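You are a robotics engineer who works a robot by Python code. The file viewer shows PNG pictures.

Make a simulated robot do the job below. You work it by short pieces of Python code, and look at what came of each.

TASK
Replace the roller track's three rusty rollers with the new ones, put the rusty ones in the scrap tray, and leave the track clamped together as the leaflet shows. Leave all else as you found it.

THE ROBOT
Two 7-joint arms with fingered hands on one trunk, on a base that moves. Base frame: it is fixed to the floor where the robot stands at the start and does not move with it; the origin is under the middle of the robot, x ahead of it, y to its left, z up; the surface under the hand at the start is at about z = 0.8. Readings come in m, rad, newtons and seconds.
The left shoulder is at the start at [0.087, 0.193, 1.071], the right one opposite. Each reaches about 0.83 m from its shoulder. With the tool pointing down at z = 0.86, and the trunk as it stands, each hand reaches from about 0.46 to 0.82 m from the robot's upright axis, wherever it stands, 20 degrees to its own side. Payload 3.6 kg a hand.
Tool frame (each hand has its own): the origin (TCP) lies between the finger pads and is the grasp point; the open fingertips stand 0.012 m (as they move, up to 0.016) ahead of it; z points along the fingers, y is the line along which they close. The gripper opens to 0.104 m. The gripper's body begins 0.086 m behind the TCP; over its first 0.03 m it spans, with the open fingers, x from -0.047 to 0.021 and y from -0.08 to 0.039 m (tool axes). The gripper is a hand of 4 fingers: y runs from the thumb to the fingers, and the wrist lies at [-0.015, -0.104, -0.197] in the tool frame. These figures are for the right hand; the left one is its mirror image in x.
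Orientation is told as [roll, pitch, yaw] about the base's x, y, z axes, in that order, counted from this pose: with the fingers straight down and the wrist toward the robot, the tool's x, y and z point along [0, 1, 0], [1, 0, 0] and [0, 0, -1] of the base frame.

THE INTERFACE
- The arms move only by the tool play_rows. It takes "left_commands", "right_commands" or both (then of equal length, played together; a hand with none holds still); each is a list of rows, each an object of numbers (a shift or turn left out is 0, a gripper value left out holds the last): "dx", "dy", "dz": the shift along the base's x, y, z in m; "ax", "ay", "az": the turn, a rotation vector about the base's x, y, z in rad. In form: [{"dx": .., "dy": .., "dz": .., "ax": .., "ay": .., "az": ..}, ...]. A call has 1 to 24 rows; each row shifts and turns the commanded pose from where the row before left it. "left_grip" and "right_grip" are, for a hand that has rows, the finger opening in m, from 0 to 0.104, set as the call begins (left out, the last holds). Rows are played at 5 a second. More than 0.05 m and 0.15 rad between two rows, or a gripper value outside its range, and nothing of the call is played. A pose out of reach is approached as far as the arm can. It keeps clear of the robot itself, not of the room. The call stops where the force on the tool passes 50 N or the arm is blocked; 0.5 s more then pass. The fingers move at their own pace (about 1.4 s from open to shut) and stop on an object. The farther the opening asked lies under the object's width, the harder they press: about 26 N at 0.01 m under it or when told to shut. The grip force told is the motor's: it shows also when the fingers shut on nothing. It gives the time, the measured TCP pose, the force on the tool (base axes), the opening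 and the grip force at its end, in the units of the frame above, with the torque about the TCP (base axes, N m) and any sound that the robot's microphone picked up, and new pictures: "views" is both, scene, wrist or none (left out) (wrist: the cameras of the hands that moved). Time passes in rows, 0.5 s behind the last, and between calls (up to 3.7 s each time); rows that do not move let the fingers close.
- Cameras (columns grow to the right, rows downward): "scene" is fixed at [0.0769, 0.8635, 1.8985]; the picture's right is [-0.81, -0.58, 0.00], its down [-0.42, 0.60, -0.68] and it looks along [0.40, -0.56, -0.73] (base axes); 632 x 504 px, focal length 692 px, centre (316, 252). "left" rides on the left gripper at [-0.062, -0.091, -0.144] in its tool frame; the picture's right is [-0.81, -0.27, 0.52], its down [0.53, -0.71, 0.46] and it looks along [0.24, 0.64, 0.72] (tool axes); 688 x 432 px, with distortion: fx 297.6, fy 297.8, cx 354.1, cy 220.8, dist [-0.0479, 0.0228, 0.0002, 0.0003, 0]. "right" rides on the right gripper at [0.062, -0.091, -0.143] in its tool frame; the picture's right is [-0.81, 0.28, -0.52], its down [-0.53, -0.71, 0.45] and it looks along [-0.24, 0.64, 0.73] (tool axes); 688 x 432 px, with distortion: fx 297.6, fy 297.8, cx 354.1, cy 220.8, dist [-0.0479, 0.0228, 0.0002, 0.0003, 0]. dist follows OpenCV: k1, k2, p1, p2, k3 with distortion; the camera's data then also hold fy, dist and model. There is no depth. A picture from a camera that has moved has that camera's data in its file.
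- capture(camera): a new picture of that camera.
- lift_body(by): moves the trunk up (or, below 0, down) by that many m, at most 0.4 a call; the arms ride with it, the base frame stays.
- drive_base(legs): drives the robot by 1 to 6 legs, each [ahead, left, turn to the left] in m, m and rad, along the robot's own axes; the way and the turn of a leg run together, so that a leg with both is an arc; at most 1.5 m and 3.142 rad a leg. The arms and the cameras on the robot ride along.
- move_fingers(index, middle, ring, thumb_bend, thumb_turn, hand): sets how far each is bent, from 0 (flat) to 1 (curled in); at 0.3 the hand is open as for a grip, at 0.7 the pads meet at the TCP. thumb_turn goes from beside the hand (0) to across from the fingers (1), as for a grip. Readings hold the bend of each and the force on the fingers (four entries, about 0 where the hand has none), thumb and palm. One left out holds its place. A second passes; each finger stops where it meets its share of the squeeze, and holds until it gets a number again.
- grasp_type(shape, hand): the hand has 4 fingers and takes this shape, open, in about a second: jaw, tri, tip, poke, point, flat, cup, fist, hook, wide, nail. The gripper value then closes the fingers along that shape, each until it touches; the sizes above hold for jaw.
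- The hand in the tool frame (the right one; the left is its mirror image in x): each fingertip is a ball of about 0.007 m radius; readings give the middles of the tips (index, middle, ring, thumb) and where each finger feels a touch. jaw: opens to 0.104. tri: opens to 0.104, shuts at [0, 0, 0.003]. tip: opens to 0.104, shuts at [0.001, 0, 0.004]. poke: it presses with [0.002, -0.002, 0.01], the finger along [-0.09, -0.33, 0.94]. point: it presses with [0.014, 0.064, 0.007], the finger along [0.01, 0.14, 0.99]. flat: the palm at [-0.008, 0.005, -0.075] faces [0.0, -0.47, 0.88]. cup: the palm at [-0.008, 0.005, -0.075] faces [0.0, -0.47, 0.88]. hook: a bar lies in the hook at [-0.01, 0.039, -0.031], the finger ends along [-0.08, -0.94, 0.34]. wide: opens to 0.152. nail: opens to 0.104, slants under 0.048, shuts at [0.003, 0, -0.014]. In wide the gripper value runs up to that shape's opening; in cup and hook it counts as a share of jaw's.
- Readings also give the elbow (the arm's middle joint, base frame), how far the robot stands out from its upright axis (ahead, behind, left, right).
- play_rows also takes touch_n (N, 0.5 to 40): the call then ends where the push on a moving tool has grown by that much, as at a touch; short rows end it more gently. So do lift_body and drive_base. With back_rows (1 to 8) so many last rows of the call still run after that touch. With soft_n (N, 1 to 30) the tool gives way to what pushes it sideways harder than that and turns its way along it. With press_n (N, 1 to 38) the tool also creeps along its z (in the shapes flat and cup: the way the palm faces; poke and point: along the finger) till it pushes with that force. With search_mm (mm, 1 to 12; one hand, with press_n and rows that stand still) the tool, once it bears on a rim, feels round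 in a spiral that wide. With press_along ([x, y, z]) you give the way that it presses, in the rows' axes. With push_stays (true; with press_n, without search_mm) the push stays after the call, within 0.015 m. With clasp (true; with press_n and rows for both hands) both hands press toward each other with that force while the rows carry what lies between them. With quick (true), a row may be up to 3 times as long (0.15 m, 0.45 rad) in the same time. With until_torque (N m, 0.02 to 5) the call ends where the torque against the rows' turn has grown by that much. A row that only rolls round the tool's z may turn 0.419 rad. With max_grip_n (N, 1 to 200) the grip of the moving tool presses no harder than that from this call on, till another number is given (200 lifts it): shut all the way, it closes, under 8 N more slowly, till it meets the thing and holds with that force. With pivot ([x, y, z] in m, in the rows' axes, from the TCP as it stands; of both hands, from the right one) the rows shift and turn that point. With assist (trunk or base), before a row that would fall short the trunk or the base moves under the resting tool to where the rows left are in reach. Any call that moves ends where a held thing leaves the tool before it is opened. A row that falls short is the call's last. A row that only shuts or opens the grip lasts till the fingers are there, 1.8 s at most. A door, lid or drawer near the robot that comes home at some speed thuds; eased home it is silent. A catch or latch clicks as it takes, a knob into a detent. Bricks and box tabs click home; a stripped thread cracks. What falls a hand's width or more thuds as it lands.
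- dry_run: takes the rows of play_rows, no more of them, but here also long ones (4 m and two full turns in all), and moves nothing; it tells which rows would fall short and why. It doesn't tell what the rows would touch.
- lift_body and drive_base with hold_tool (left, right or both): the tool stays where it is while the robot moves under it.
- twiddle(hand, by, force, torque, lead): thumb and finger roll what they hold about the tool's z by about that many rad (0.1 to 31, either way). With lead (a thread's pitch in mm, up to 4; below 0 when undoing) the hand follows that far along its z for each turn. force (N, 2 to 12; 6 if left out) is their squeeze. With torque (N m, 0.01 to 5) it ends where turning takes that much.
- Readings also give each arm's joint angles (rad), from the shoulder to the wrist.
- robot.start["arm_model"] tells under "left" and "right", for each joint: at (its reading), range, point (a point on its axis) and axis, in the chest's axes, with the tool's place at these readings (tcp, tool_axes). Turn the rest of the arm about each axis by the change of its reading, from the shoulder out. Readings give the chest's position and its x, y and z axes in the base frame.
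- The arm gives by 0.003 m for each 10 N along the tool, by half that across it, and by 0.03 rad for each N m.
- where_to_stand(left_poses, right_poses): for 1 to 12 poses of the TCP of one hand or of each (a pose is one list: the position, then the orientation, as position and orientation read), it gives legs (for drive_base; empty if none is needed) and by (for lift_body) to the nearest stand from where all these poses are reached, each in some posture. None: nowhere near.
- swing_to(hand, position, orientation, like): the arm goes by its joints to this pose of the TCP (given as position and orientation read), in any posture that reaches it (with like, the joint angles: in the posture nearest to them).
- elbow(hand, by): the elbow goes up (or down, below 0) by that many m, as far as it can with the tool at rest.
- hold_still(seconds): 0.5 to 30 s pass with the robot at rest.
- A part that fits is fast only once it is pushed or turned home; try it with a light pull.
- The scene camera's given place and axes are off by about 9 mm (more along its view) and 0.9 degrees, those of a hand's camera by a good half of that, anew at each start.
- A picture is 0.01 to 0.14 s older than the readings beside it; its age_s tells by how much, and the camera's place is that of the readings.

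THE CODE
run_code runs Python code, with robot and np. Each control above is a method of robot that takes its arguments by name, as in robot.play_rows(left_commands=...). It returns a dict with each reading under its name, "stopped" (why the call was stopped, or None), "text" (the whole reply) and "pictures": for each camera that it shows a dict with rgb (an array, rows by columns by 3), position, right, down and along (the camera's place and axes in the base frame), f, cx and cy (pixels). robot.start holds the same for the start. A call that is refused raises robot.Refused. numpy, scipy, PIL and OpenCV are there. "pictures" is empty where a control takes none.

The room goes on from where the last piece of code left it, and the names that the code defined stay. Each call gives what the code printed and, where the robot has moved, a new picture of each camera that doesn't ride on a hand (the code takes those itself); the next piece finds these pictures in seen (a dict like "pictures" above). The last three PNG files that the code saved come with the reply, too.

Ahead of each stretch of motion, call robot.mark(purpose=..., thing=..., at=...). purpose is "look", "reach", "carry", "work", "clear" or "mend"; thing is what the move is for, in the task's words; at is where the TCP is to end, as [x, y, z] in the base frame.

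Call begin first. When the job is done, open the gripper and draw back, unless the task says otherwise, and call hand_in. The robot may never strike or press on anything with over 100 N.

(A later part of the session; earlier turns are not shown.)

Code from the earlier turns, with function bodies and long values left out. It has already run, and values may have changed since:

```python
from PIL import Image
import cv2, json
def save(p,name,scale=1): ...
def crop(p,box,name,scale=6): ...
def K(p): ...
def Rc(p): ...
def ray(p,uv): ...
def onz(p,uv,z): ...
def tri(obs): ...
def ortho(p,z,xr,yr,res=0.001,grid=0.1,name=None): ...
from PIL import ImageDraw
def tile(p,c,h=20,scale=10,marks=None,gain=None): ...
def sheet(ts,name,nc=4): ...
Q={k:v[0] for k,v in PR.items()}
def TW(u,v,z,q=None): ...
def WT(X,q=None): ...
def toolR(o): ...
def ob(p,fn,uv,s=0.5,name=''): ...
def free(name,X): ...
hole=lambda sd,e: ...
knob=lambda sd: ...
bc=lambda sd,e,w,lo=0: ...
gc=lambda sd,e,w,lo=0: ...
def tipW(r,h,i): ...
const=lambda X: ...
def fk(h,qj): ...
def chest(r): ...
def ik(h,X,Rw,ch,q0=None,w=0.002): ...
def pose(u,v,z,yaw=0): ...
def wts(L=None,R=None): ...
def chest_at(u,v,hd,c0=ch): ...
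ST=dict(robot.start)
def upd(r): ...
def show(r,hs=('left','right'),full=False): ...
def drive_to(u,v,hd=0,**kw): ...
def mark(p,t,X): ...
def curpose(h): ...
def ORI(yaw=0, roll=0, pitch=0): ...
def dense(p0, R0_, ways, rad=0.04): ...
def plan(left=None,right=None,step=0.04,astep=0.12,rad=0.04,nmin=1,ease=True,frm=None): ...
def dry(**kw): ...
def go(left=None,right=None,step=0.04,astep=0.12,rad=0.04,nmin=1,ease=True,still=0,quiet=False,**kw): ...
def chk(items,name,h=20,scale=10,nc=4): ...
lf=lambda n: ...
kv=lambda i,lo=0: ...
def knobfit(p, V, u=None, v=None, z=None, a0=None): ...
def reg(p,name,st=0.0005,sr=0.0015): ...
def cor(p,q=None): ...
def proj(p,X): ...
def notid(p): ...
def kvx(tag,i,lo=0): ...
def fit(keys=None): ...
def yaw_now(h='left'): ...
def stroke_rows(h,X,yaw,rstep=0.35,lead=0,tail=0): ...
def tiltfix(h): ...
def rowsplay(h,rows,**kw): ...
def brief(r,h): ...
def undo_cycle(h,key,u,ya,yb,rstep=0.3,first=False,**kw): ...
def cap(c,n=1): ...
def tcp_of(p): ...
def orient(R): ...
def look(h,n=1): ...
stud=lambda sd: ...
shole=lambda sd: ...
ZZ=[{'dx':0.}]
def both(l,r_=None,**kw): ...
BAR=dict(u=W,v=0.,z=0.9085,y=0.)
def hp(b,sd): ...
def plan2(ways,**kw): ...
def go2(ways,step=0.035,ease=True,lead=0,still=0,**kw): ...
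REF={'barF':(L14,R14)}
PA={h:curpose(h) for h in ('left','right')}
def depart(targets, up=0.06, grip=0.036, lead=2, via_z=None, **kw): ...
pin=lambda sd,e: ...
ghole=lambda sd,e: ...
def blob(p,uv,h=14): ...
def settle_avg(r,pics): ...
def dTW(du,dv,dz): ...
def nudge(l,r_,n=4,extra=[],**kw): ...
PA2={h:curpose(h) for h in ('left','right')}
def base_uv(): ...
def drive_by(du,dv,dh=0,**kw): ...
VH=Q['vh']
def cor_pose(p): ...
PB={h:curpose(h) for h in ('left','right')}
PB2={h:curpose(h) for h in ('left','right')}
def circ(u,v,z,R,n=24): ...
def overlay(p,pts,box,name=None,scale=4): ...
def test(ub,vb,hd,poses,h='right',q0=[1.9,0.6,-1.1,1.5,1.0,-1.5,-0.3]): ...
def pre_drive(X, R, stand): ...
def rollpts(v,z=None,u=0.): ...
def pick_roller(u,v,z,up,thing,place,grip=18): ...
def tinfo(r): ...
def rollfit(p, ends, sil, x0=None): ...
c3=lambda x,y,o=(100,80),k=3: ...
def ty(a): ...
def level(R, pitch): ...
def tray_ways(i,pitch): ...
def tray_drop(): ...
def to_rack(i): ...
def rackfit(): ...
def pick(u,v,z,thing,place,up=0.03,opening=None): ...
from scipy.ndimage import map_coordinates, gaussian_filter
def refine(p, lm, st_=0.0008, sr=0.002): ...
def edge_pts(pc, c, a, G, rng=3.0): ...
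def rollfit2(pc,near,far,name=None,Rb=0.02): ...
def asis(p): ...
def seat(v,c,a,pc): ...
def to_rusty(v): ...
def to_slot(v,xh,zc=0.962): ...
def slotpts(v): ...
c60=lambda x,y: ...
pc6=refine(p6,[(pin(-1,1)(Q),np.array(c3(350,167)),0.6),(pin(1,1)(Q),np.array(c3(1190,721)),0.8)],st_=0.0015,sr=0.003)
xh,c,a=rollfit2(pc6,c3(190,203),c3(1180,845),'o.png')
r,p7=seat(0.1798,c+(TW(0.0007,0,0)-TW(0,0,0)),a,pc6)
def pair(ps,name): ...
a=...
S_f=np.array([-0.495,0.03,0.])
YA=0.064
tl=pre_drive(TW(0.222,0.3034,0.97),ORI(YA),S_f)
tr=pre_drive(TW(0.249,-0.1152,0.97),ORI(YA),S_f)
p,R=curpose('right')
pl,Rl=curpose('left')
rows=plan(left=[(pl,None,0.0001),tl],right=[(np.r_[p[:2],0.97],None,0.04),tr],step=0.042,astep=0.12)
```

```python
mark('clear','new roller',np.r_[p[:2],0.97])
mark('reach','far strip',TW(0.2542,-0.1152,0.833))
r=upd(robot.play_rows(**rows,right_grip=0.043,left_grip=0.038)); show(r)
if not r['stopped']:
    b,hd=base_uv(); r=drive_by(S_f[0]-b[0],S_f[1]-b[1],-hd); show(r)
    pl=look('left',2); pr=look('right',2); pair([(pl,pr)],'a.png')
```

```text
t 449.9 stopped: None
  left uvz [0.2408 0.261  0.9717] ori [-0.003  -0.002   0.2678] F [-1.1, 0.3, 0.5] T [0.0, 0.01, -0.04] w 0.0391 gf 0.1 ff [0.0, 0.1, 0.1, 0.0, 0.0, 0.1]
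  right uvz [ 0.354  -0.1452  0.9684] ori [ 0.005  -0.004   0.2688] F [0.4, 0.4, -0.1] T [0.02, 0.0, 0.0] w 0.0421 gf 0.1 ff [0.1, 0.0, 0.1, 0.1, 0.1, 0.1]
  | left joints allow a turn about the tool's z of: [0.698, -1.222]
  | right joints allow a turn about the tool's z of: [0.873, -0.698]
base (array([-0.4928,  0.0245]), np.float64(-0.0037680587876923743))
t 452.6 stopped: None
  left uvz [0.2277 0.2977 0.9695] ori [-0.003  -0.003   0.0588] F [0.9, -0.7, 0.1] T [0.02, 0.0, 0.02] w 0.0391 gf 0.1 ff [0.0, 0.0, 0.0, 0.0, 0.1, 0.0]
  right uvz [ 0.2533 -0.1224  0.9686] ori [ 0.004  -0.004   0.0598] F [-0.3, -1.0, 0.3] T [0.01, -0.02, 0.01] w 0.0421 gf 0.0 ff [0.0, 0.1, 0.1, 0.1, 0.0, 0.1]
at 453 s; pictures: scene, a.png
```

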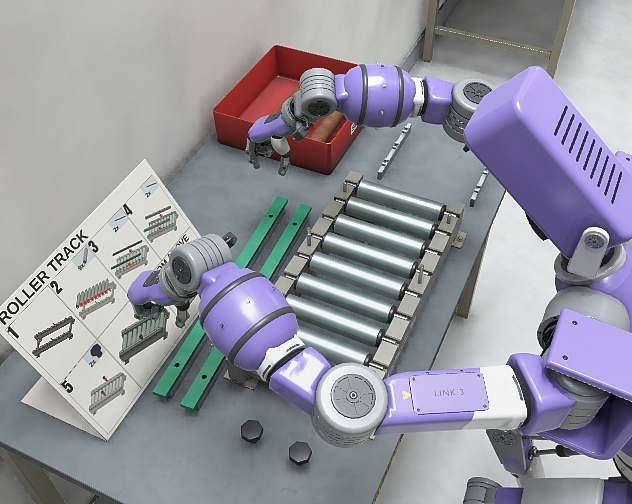

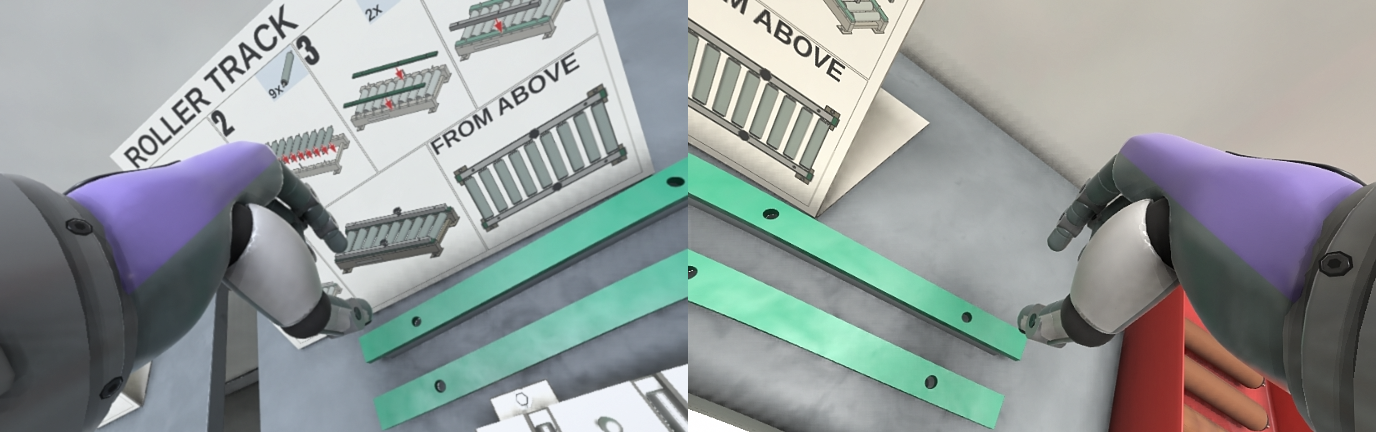

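```python
ZS=0.8333
def holes(p,uvs,z,h=10):
    out=[]
    for uv in uvs:
        b,n=blob(p,uv,h); out.append(b); print(p['cam'],np.round(b,1),round(n),WT(onz(cor(notid(p)),b,z)))
    return out
hl=holes(pl,[(416,321),(675,181),(440,386)],ZS,9); hr=holes(pr,[(966-688,317),(770-688,214),(931-688,382)],ZS,11)
sheet([tile(pl,b,16,10,marks=b) for b in hl]+[tile(pr,b,16,10,marks=b) for b in hr],'t.png',3)
ps=cap('scene',3); crop(ps,(200,150,500,420),'c.png',4)
```

```text
left [416.3 321.6] 77 [0.2266 0.3034 0.8333]
left [675.6 181.8] 136 [0.2418 0.0643 0.8333]
left [440.2 386.2] 115 [0.1682 0.3036 0.8333]
right [279.  317.3] 90 [ 0.2539 -0.1161  0.8333]
right [ 83. 214.] 133 [0.2425 0.064  0.8333]
right [243.2 382.1] 143 [ 0.1945 -0.1159  0.8333]
at 453 s; pictures: t.png, c.png
```

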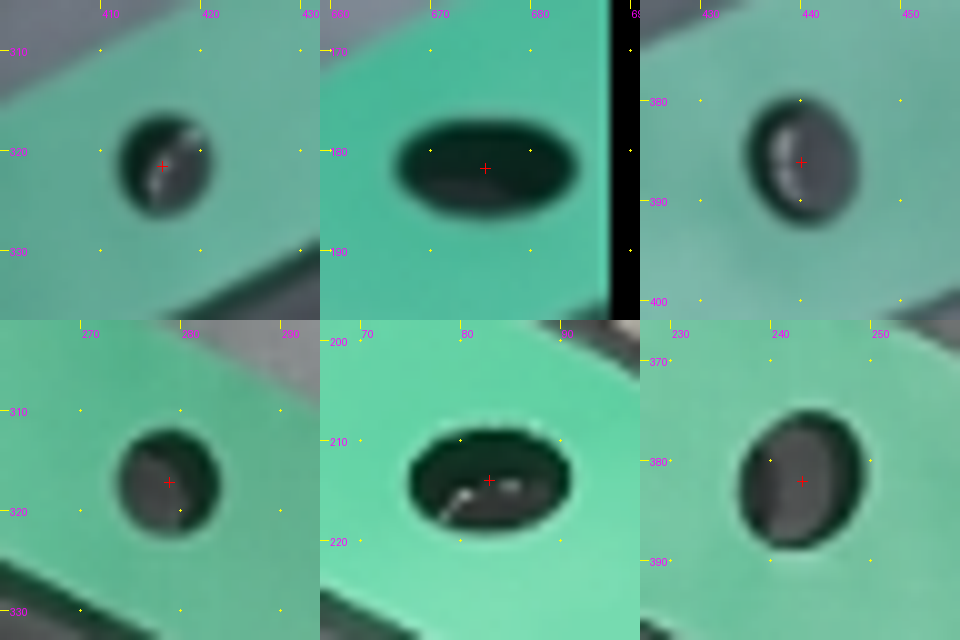

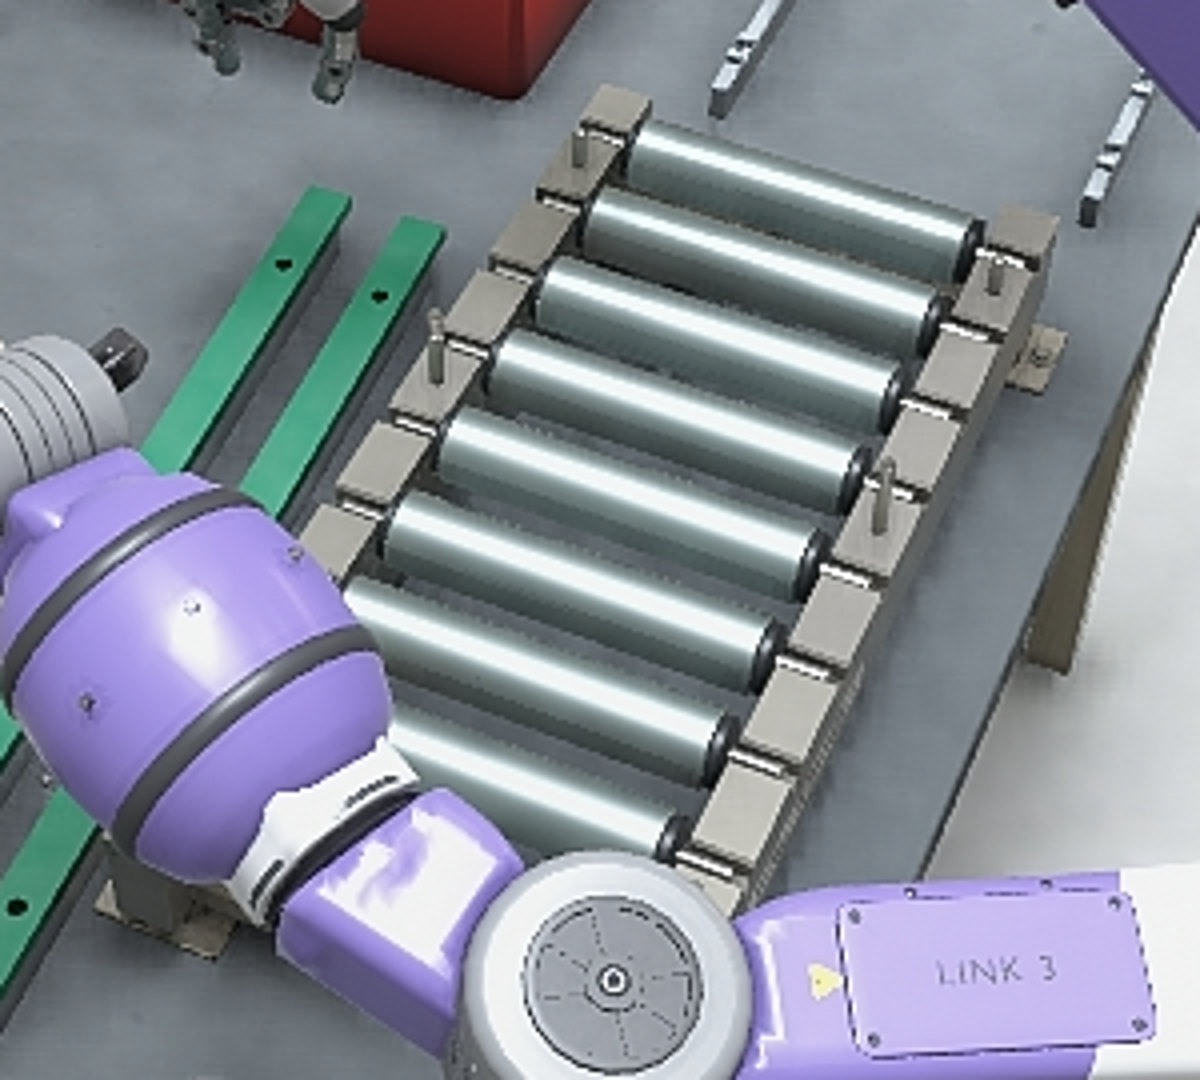

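```python
GA=[TW(0.2266,0.3034,0.8335),TW(0.2539,-0.1161,0.8335)]
ws=dict(left=[(GA[0]+[0,0,0.05],ORI(0.065),0.02),(GA[0],None)],right=[(GA[1]+[0,0,0.05],ORI(0.065),0.02),(GA[1],None)])
dry(**ws,step=0.022)
r=go(**ws,step=0.022,still=1,left_grip=0.038,right_grip=0.038)
pl=look('left',2); pr=look('right',2); settle_avg(r,[pl,pr]); pair([(pl,pr)],'a.png')
print(WT(np.array(ST['left_position'])),WT(np.array(ST['right_position'])))
```

```text
8 rows: every row is in reach
t 454.7 stopped: None
  left uvz [0.2255 0.3044 0.833 ] ori [-0.002   0.001   0.0638] F [-0.7, 0.1, 0.7] T [-0.02, 0.0, -0.02] w 0.0391 gf 0.2 ff [0.0, 0.0, 0.1, 0.0, 0.0, 0.0]
  right uvz [ 0.2527 -0.1185  0.8331] ori [0.     0.004  0.0688] F [-0.1, 0.1, 0.5] T [0.03, 0.01, 0.0] w 0.0378 gf 0.1 ff [0.1, 0.0, 0.0, 0.1, 0.0, 0.1]
  | left joints allow a turn about the tool's z of: [0.873, -1.222]
  | right joints allow a turn about the tool's z of: [0.873, -0.698]
[0.226  0.3044 0.8331] [ 0.2535 -0.1177  0.8327]
at 455 s; pictures: scene, a.png
```

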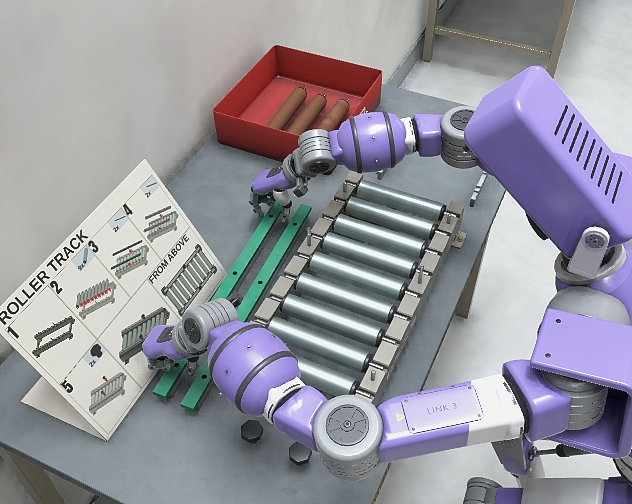

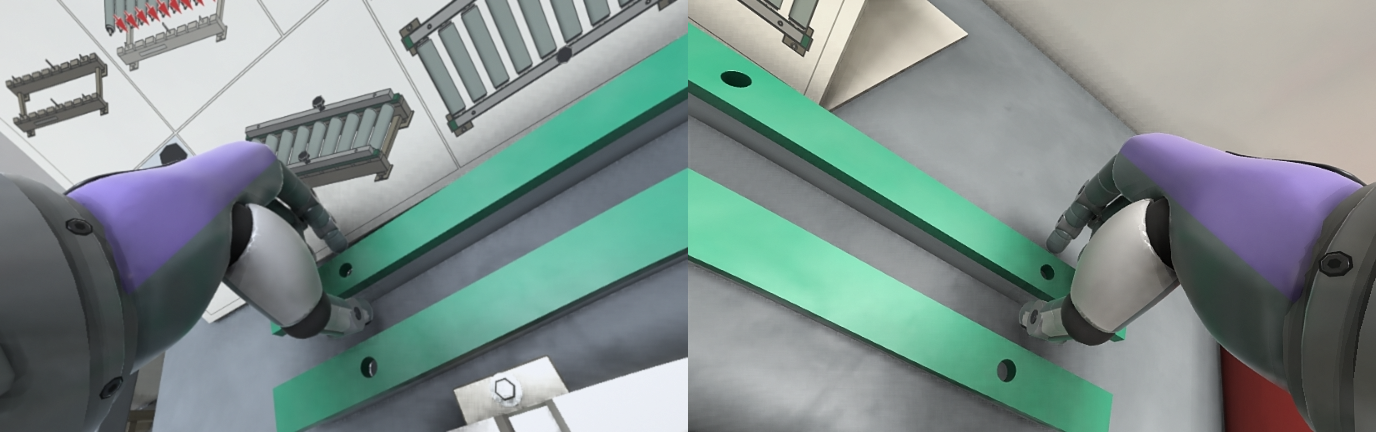

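```python
def inhand(p,uv,z,h=12):
    b,n=blob(p,uv,h); X=onz(cor(notid(p)),b,z); T,R=tcp_of(p); print(p['cam'],np.round(b,1),round(n),'uvz',WT(X),'tool',R.T@(X-T)); return b
inhand(pl,(345,270),ZS,10); inhand(pr,(359,271),ZS,10); inhand(pr,(48,79),ZS,22)
r=both(ZZ*2,left_grip=0.012,right_grip=0.012,max_grip_n=10); print(r['left_touch'],r['right_touch'])
mark('carry','far strip',TW(0.118,-0.2102,0.8915))
if 0.018<r['left_gripper_width']<0.03 and 0.018<r['right_gripper_width']<0.03:
    r=both([dict(dz=0.002),dict(dz=0.004),dict(dz=0.006),dict(dz=0.004)]); print(r['left_touch'],r['right_touch'])
    pl=look('left',2); pr=look('right',2); settle_avg(r,[pl,pr]); pair([(pl,pr)],'a.png')
```

```text
left [344.9 269.8] 120 uvz [0.2273 0.3039 0.8333] tool [-0.0007  0.0008 -0.0001]
right [359.5 272.2] 162 uvz [ 0.2536 -0.1153  0.8333] tool [ 0.0017 -0.0005 -0.001 ]
right [48.2 79.3] 379 uvz [0.2422 0.0633 0.8333] tool [ 0.1807  0.0003 -0.0012]
t 456.2 stopped: None
  left uvz [0.2255 0.3045 0.8329] ori [-0.002   0.001   0.0638] F [0.1, 1.1, 0.5] T [-0.02, 0.0, 0.03] w 0.024 gf 10.1 ff [8.2, 0.0, 0.0, 0.0, 8.2, 0.0]
  right uvz [ 0.2528 -0.1187  0.8329] ori [0.     0.004  0.0678] F [-0.3, 0.2, 0.3] T [0.0, 0.0, 0.0] w 0.0235 gf 10.0 ff [8.3, 0.0, 0.0, 0.1, 8.4, 0.1]
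  | left joints allow a turn about the tool's z of: [0.873, -1.222]
  | right joints allow a turn about the tool's z of: [0.873, -0.698]
[[-0.0009, 0.0133, 0.0034], None, None, [0.0003, -0.0136, 0.0035]] [[0.0009, 0.0131, 0.0036], None, None, [0.0, -0.0129, 0.0033]]
t 457.4 stopped: None
  left uvz [0.2252 0.3037 0.8492] ori [-0.002   0.001   0.0638] F [-0.6, 1.5, -1.2] T [0.02, -0.04, 0.04] w 0.0239 gf 10.2 ff [8.2, 0.0, 0.1, 0.1, 8.2, 0.0]
  right uvz [ 0.2527 -0.1178  0.8477] ori [0.     0.004  0.0678] F [0.3, -0.8, 0.2] T [-0.01, 0.0, -0.01] w 0.0237 gf 10.0 ff [8.7, 0.1, 0.0, 0.0, 8.8, 0.1]
  | left joints allow a turn about the tool's z of: [0.873, -1.222]
  | right joints allow a turn about the tool's z of: [0.873, -0.698]
[[-0.0013, 0.0137, 0.0031], None, None, [-0.0006, -0.0133, 0.0025]] [[0.0005, 0.0135, 0.0044], None, None, [-0.0007, -0.0127, 0.0021]]
at 457 s; pictures: scene, a.png
```

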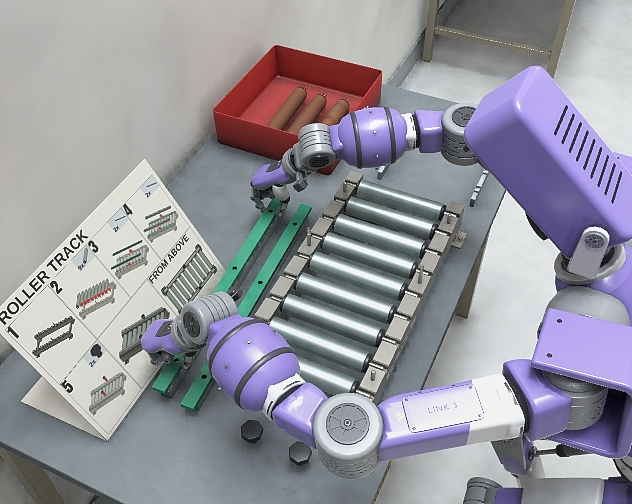

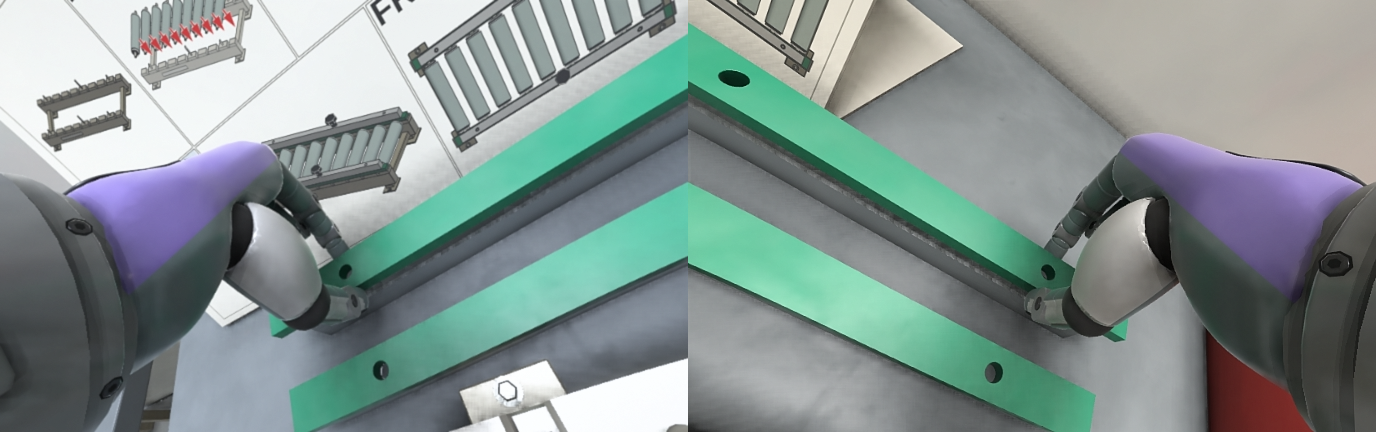

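```python
BAR.clear(); BAR.update(u=0.2400,v=0.0938,z=0.8485,y=0.065)
ways=[dict(z=0.965,r=0.035),dict(u=0.118,v=0.0,y=0.0,r=0.015),dict(z=0.946)]
rows,b=plan2(ways,step=0.03); print(len(rows['left_commands']),robot.dry_run(**rows)['text'].split('\n')[0])
r=go2(ways,step=0.03,still=1)
pl=look('left',3); pr=look('right',3); settle_avg(r,[pl,pr]); pair([(pl,pr)],'a.png')
crop(pl,(310,240,420,330),'l.png',9); crop(pr,(0,60,130,200),'r.png',7)
```

```text
11 every row is in reach
t 460.2 stopped: None
  left uvz [0.1166 0.2108 0.9457] ori [-0.002   0.004   0.0028] F [-0.7, -0.4, -1.1] T [-0.02, 0.01, 0.06] w 0.0226 gf 9.9 ff [7.9, 0.0, 0.0, 0.1, 8.1, 0.1]
  right uvz [ 0.118  -0.2135  0.9474] ori [-0.003   0.004   0.0038] F [-0.8, -0.6, -1.3] T [0.01, 0.02, 0.02] w 0.0235 gf 10.0 ff [8.4, 0.1, 0.0, 0.1, 8.5, 0.0]
  | left joints allow a turn about the tool's z of: [2.094, -2.269]
  | right joints allow a turn about the tool's z of: [2.269, -1.92]
at 460 s; pictures: scene, a.png, l.png, r.png
```

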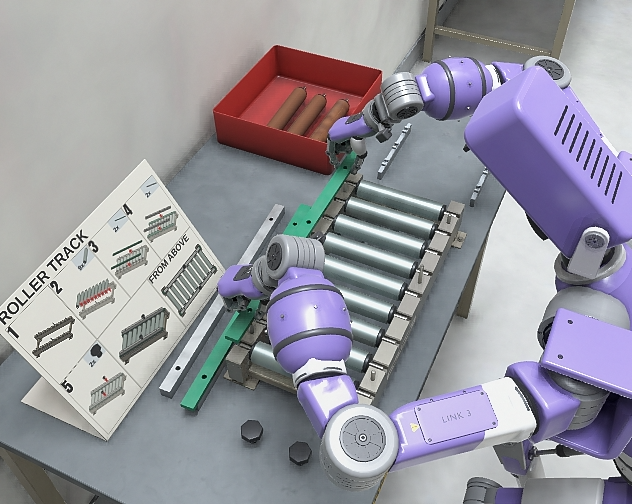

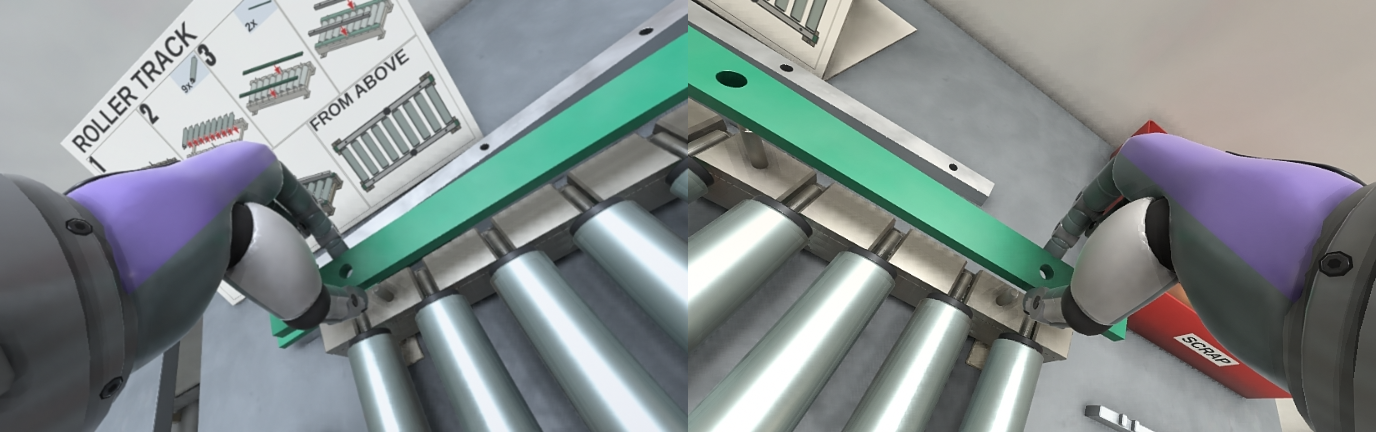

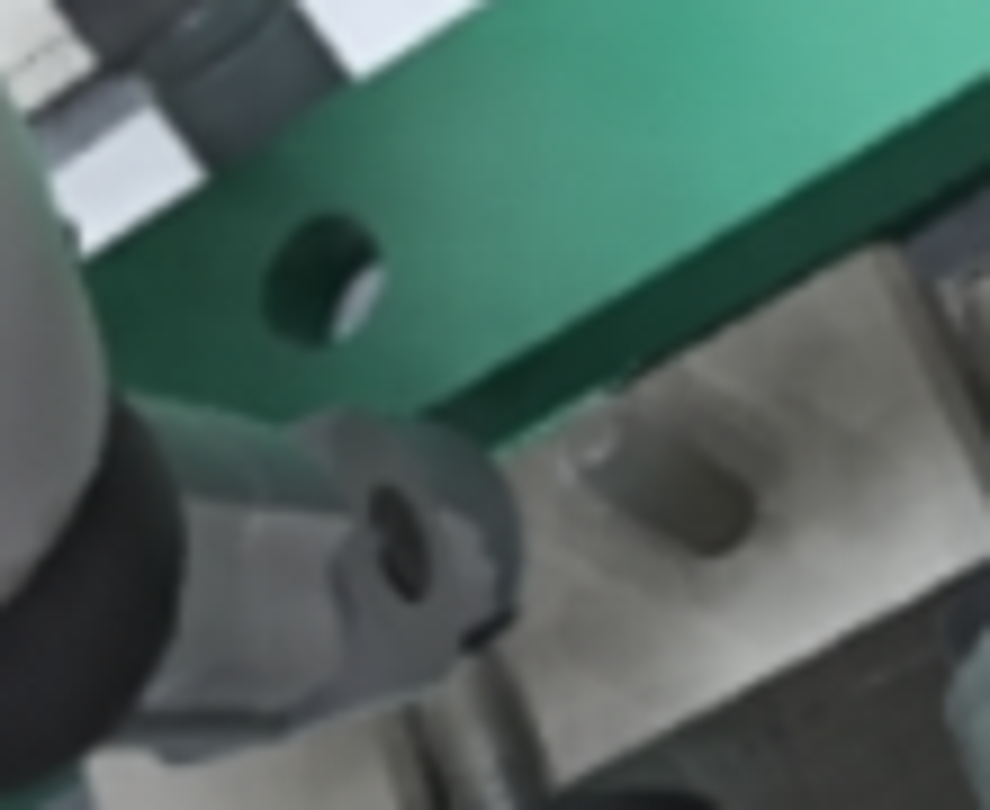

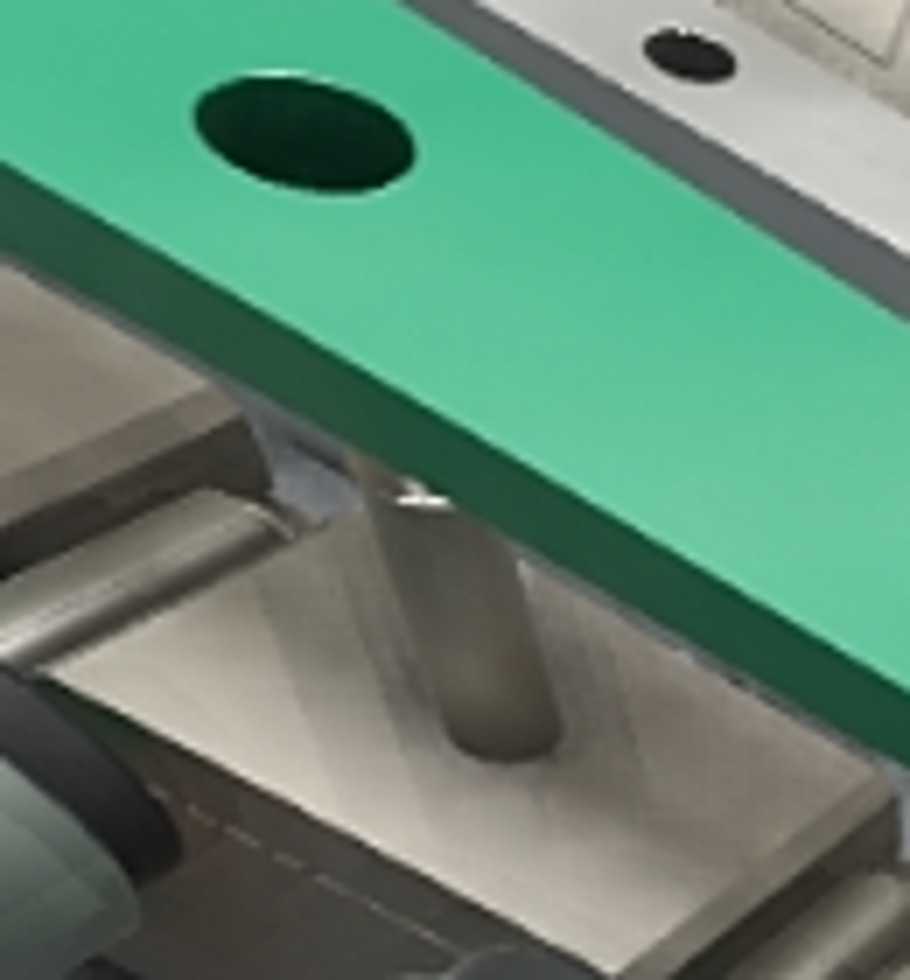

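```python
an=np.linspace(0,2*np.pi,20,endpoint=False)
def ring(X,r): return np.array(X)+r*np.c_[np.cos(an),np.sin(an),0*an]
def efit(p,uv,h=14,ch=None):
    # outline of a hole in the green strip or grey bar by rays from its middle
    g=gaussian_filter(p['rgb'].astype(float),(0.6,0.6,0))
    from scipy.ndimage import map_coordinates
    c=np.array(uv,float)
    for it in range(3):
        P=[]
        for a in np.linspace(0,2*np.pi,48,endpoint=False):
            rr=np.arange(0.35*h,1.25*h,0.2); xy=c+rr[:,None]*[np.cos(a),np.sin(a)]
            s=np.array([map_coordinates(g[...,k],[xy[:,1]-.5,xy[:,0]-.5],order=1) for k in range(3)]).T
            f=(s[:,1]-s[:,0]) if ch=='g' else s.mean(1)
            d=np.gradient(f); P.append(xy[np.argmax(d)])
        P=np.array(P,np.float32); e=cv2.fitEllipse(P)
        for k in range(3):
            a=np.radians(e[2]); q=(P-e[0])@np.array([[np.cos(a),-np.sin(a)],[np.sin(a),np.cos(a)]]); res=np.abs(np.hypot(q[:,0]/e[1][0]*2,q[:,1]/e[1][1]*2)-1)
            e=cv2.fitEllipse(P[res<=np.percentile(res,75)])
        c=np.array(e[0])
    return c,e
def tv(pc,c,h,scale,pts):
    im=tile(pc,c,h,scale); d=ImageDraw.Draw(im); x0,y0=int(c[0]-h),int(c[1]-h)
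    for uv in proj(pc,np.concatenate(pts)):
        X,Y=(uv[0]-x0)*scale,(uv[1]-y0)*scale; d.ellipse([X-1,Y-1,X+1,Y+1],fill=(255,0,0))
    return im
def tool_on(p,uv,zt):
    pc=asis(p); o,v=ray(pc,uv); o=pc['Rt'].T@(o-pc['tcp']); v=pc['Rt'].T@v; return o+v*(zt-o[2])/v[2]
def view_fit(pcl,pcr,hl,hr,hs,sd,zbase,name='t.png'):
    Wd=lambda pc,x:pc['tcp']+pc['Rt']@x
    print('left hole',WT(Wd(pcl,hl))-[sd*Q['W'],VH,0],'right hole',WT(Wd(pcr,hr))-[sd*Q['W'],-VH,0],'stud hole',WT(Wd(pcr,hs))-[sd*Q['W'],Q['vk'],0])
    ts=[]
    for pc,x,e in ((pcl,hl,1),(pcr,hr,-1)):
        P=pin(sd,e)(Q); B=np.r_[P[:2],zbase]; c=(proj(pc,B)+proj(pc,Wd(pc,x)))/2
        ts.append(tv(pc,c,36,8,[ring(P,0.0025),ring(B,0.0035),ring(Wd(pc,x),0.0042)]))
    P=stud(sd)(Q); B=np.r_[P[:2],zbase]; c=(proj(pcr,B)+proj(pcr,Wd(pcr,hs)))/2
    ts.append(tv(pcr,c,58,5,[ring(P,0.003),ring(B,0.004),ring(Wd(pcr,hs),0.00475)]))
    sheet(ts,name,2)
cl,e=efit(pl,(346,271),8,'g'); print(cl,e); cr,e=efit(pr,(359,271),8,'g'); print(cr,e); cs,e=efit(pr,(43.5,79),15); print(cs,e)
hl=tool_on(pl,cl,-0.0002); hr=tool_on(pr,cr,-0.0008); hs=tool_on(pr,cs,-0.0008); print(hl,hr,hs)
view_fit(asis(pl),asis(pr),hl,hr,hs,1,0.882)
```

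```text
[345.7955 271.3443] ((345.7955322265625, 271.3443298339844), (12.069463729858398, 15.659453392028809), 28.619991302490234)
[358.6895 272.0625] ((358.689453125, 272.0625305175781), (12.878321647644043, 16.883853912353516), 155.0393829345703)
[43.5369 79.283 ] ((43.53694152832031, 79.28296661376953), (15.521820068359375, 31.626548767089844), 102.44458770751953)
[-0.0011 -0.0006 -0.0002] [ 0.0021 -0.0006 -0.0008] [ 0.1817 -0.0008 -0.0008]
left hole [-0.001   0.0005  0.9454] right hole [ 0.0004 -0.0011  0.9493] stud hole [-0.0001 -0.0015  0.9488]
at 460 s; pictures: t.png
```

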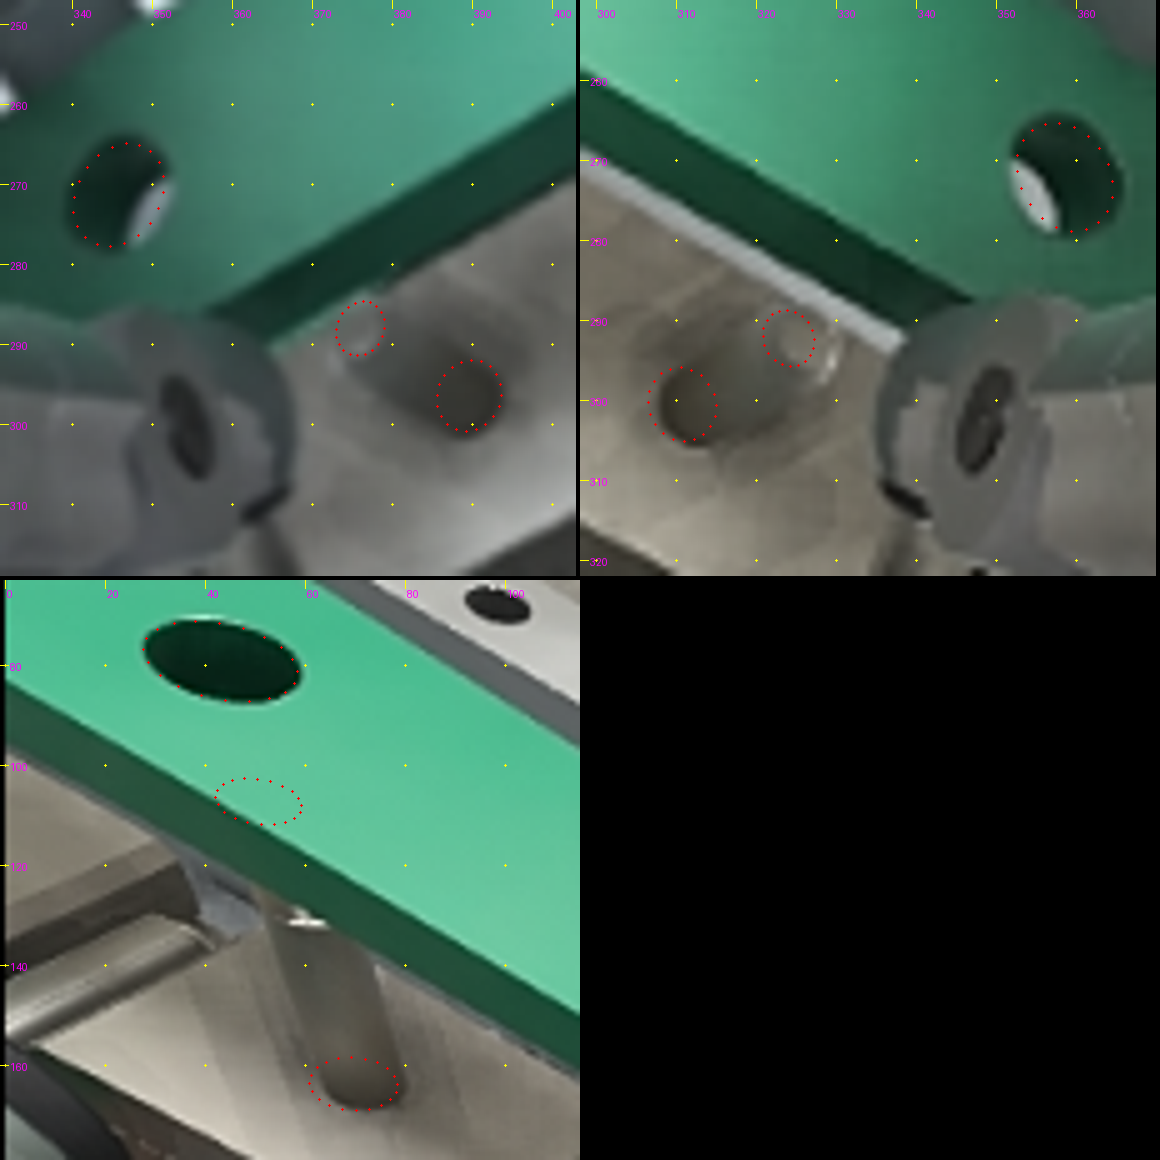

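```python
def base(fn,z): X=fn(Q); return np.r_[X[:2],z]
pcl=refine(pl,[(base(pin(1,1),0.882),np.array([389.6,297.2]),0.5),(pin(1,1)(Q),np.array([376.3,289.]),0.8)])
pcr=refine(pr,[(base(pin(1,-1),0.882),np.array([312,301.2]),0.5),(pin(1,-1)(Q),np.array([325.5,293.2]),0.8),(base(stud(1),0.882),np.array([71.7,163.5]),0.7)])
view_fit(pcl,pcr,hl,hr,hs,1,0.882)
# the same on the pictures from the removal, when the strip had just come straight off
a,b=REF['stripF_up']; c1,_=efit(a,(342,275),8,'g'); c2,_=efit(b,(365,275),8,'g'); c3_,_=efit(b,(52,86),15)
view_fit(asis(a),asis(b),tool_on(a,c1,0.0),tool_on(b,c2,0.0),tool_on(b,c3_,0.0),1,0.882,'u.png')
```

```text
pose fix [ 0.0005 -0.0001  0.0002 -0.0001 -0.0001  0.    ] res [ 0.2 -0.2 -0.3 -0.2] tcp [0.1181 0.2116 0.9454]
pose fix [-0.0001  0.0009 -0.0003 -0.0003  0.      0.0012] res [-0.1 -0.5 -0.2 -0.6 -0.3  0.7] tcp [ 0.119  -0.2125  0.9482]
left hole [-0.0006  0.0003  0.9456] right hole [ 0.0004 -0.0002  0.949 ] stud hole [-0.0003 -0.0006  0.9484]
left hole [0.0011 0.     0.9453] right hole [0.0011 0.0001 0.9489] stud hole [0.001  0.0001 0.9487]
at 460 s; pictures: t.png, u.png
```

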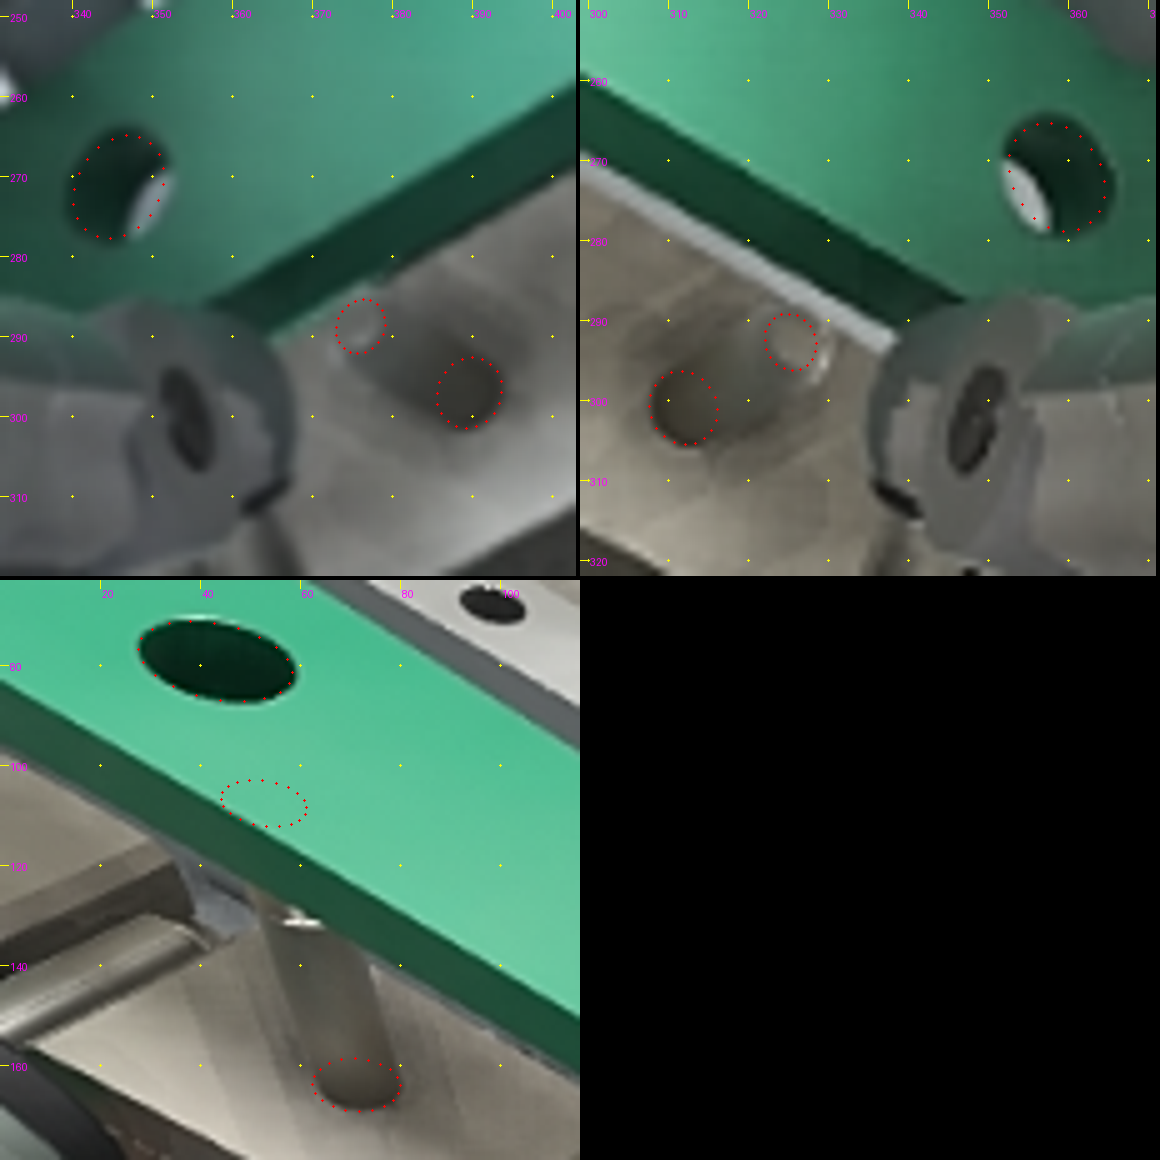

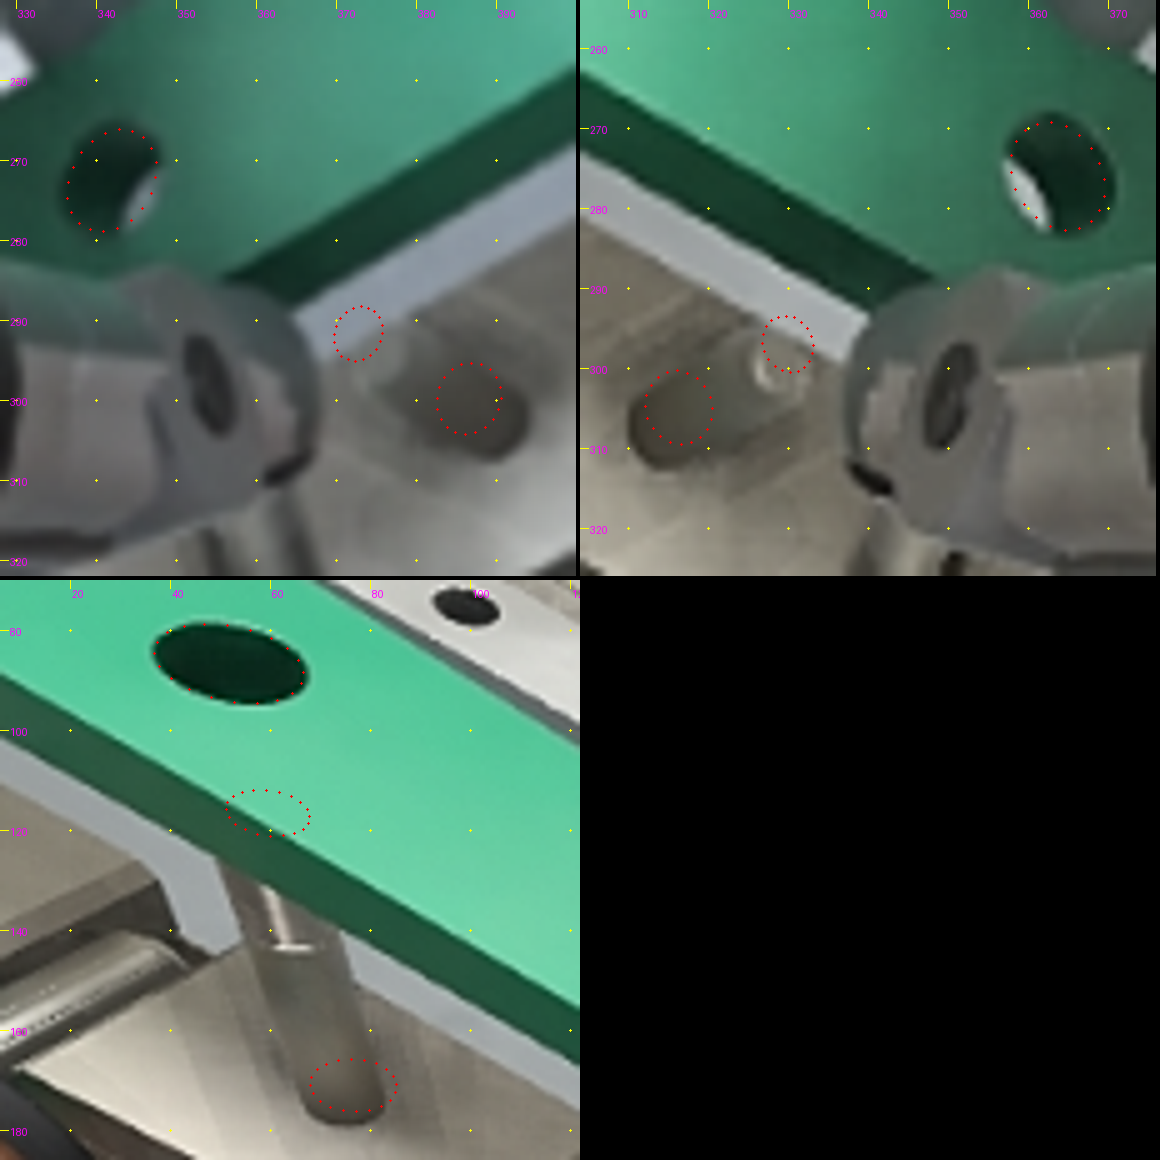

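```python
def lower2(dl,dr,down,touch=5,over=0.003):
    # dl,dr: corrections (du,dv,dz) worked in during the first rows
    n=int(np.ceil((down-0.004)/0.005)); zs=[-0.002]+[-(down-0.004)/n]*n+[-0.002]+[-0.0015]*int(round(over/0.0015))
    wl=[0.6,0.4]+[0]*(len(zs)-2)
    L=[dTW(dl[0]*w,dl[1]*w,dl[2]*w+z) for w,z in zip(wl,zs)]; R=[dTW(dr[0]*w,dr[1]*w,dr[2]*w+z) for w,z in zip(wl,zs)]
    r=both(L,R,touch_n=touch); pl=look('left',2); pr=look('right',2); pair([(pl,pr)],'a.png'); return r,pl,pr
r,pl,pr=lower2((0.0005,0.0002,0.0015),(-0.0002,0.0002,-0.0015),0.0473-(-0.0087))
```

```text
t 463.9 stopped: stopped in row 15 (right hand): the force on the tool changed by as much as was asked; the commanded pose now lies on the row's line, as far along as the tool got
  left uvz [0.1179 0.211  0.8907] ori [-0.002   0.004   0.0018] F [0.9, -0.5, 0.0] T [-0.01, -0.04, 0.03] w 0.0224 gf 9.7 ff [8.3, 0.1, 0.0, 0.0, 8.3, 0.1]
  right uvz [ 0.1179 -0.2124  0.8915] ori [-0.001   0.002   0.0038] F [0.1, -1.6, 0.7] T [0.01, -0.04, 0.01] w 0.0221 gf 10.1 ff [8.7, 0.1, 0.0, 0.0, 8.5, 0.0]
  | left joints allow a turn about the tool's z of: [2.094, -2.269]
  | right joints allow a turn about the tool's z of: [2.443, -1.92]
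  | stopped in row 15 (right hand): the force on the tool changed by as much as was asked; the commanded pose now lies on the row's line, as far along as the tool got
at 464 s; pictures: scene, a.png
```

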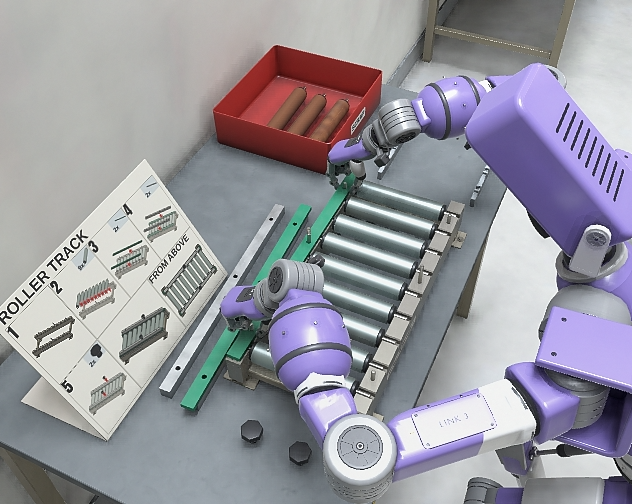

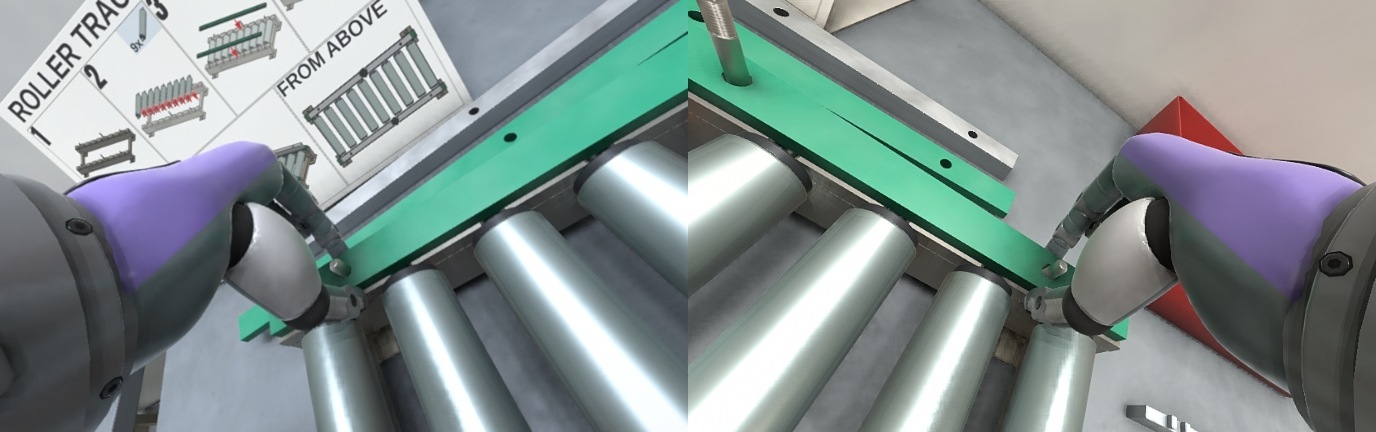

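```python
def hop(GL,GR,yaw,via,grip,step=0.028,thing=''):
    ws={}
    for h,G in (('left',GL),('right',GR)):
        p,_=curpose(h); ws[h]=[(np.r_[p[:2],via],None,0.018),(np.r_[G[:2],via],ORI(yaw),0.025),(G,None)]
    rows=plan(**ws,step=step)
    for k in rows: rows[k]=ZZ*2+rows[k]+ZZ
    d=robot.dry_run(**rows)['text']; assert 'every row' in d,d
    mark('reach',thing,GR)
    r=upd(robot.play_rows(**rows,left_grip=grip,right_grip=grip)); show(r)
    pl=look('left',2); pr=look('right',2); settle_avg(r,[pl,pr]); pair([(pl,pr)],'a.png'); return r,pl,pr
mark('clear','far strip',np.r_[ST['right_position'][:2],0.94])
r,pl,pr=hop(TW(0.168,0.305,0.8335),TW(0.1945,-0.1159,0.8335),0.063,0.945,0.036,thing='near strip')
```

```text
t 468.0 stopped: None
  left uvz [0.1689 0.3058 0.8319] ori [0.001  0.001  0.0568] F [0.3, 0.1, -0.2] T [0.0, -0.02, 0.01] w 0.0368 gf 0.1 ff [0.0, 0.2, 0.1, 0.0, 0.0, 0.0]
  right uvz [ 0.1938 -0.1171  0.8316] ori [0.003  0.     0.0568] F [-0.8, -0.4, -0.2] T [-0.03, -0.02, 0.0] w 0.0353 gf 0.1 ff [0.0, 0.0, 0.0, 0.0, 0.0, 0.0]
  | left joints allow a turn about the tool's z of: [1.396, -1.745]
  | right joints allow a turn about the tool's z of: [1.396, -1.222]
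at 468 s; pictures: scene, a.png
```

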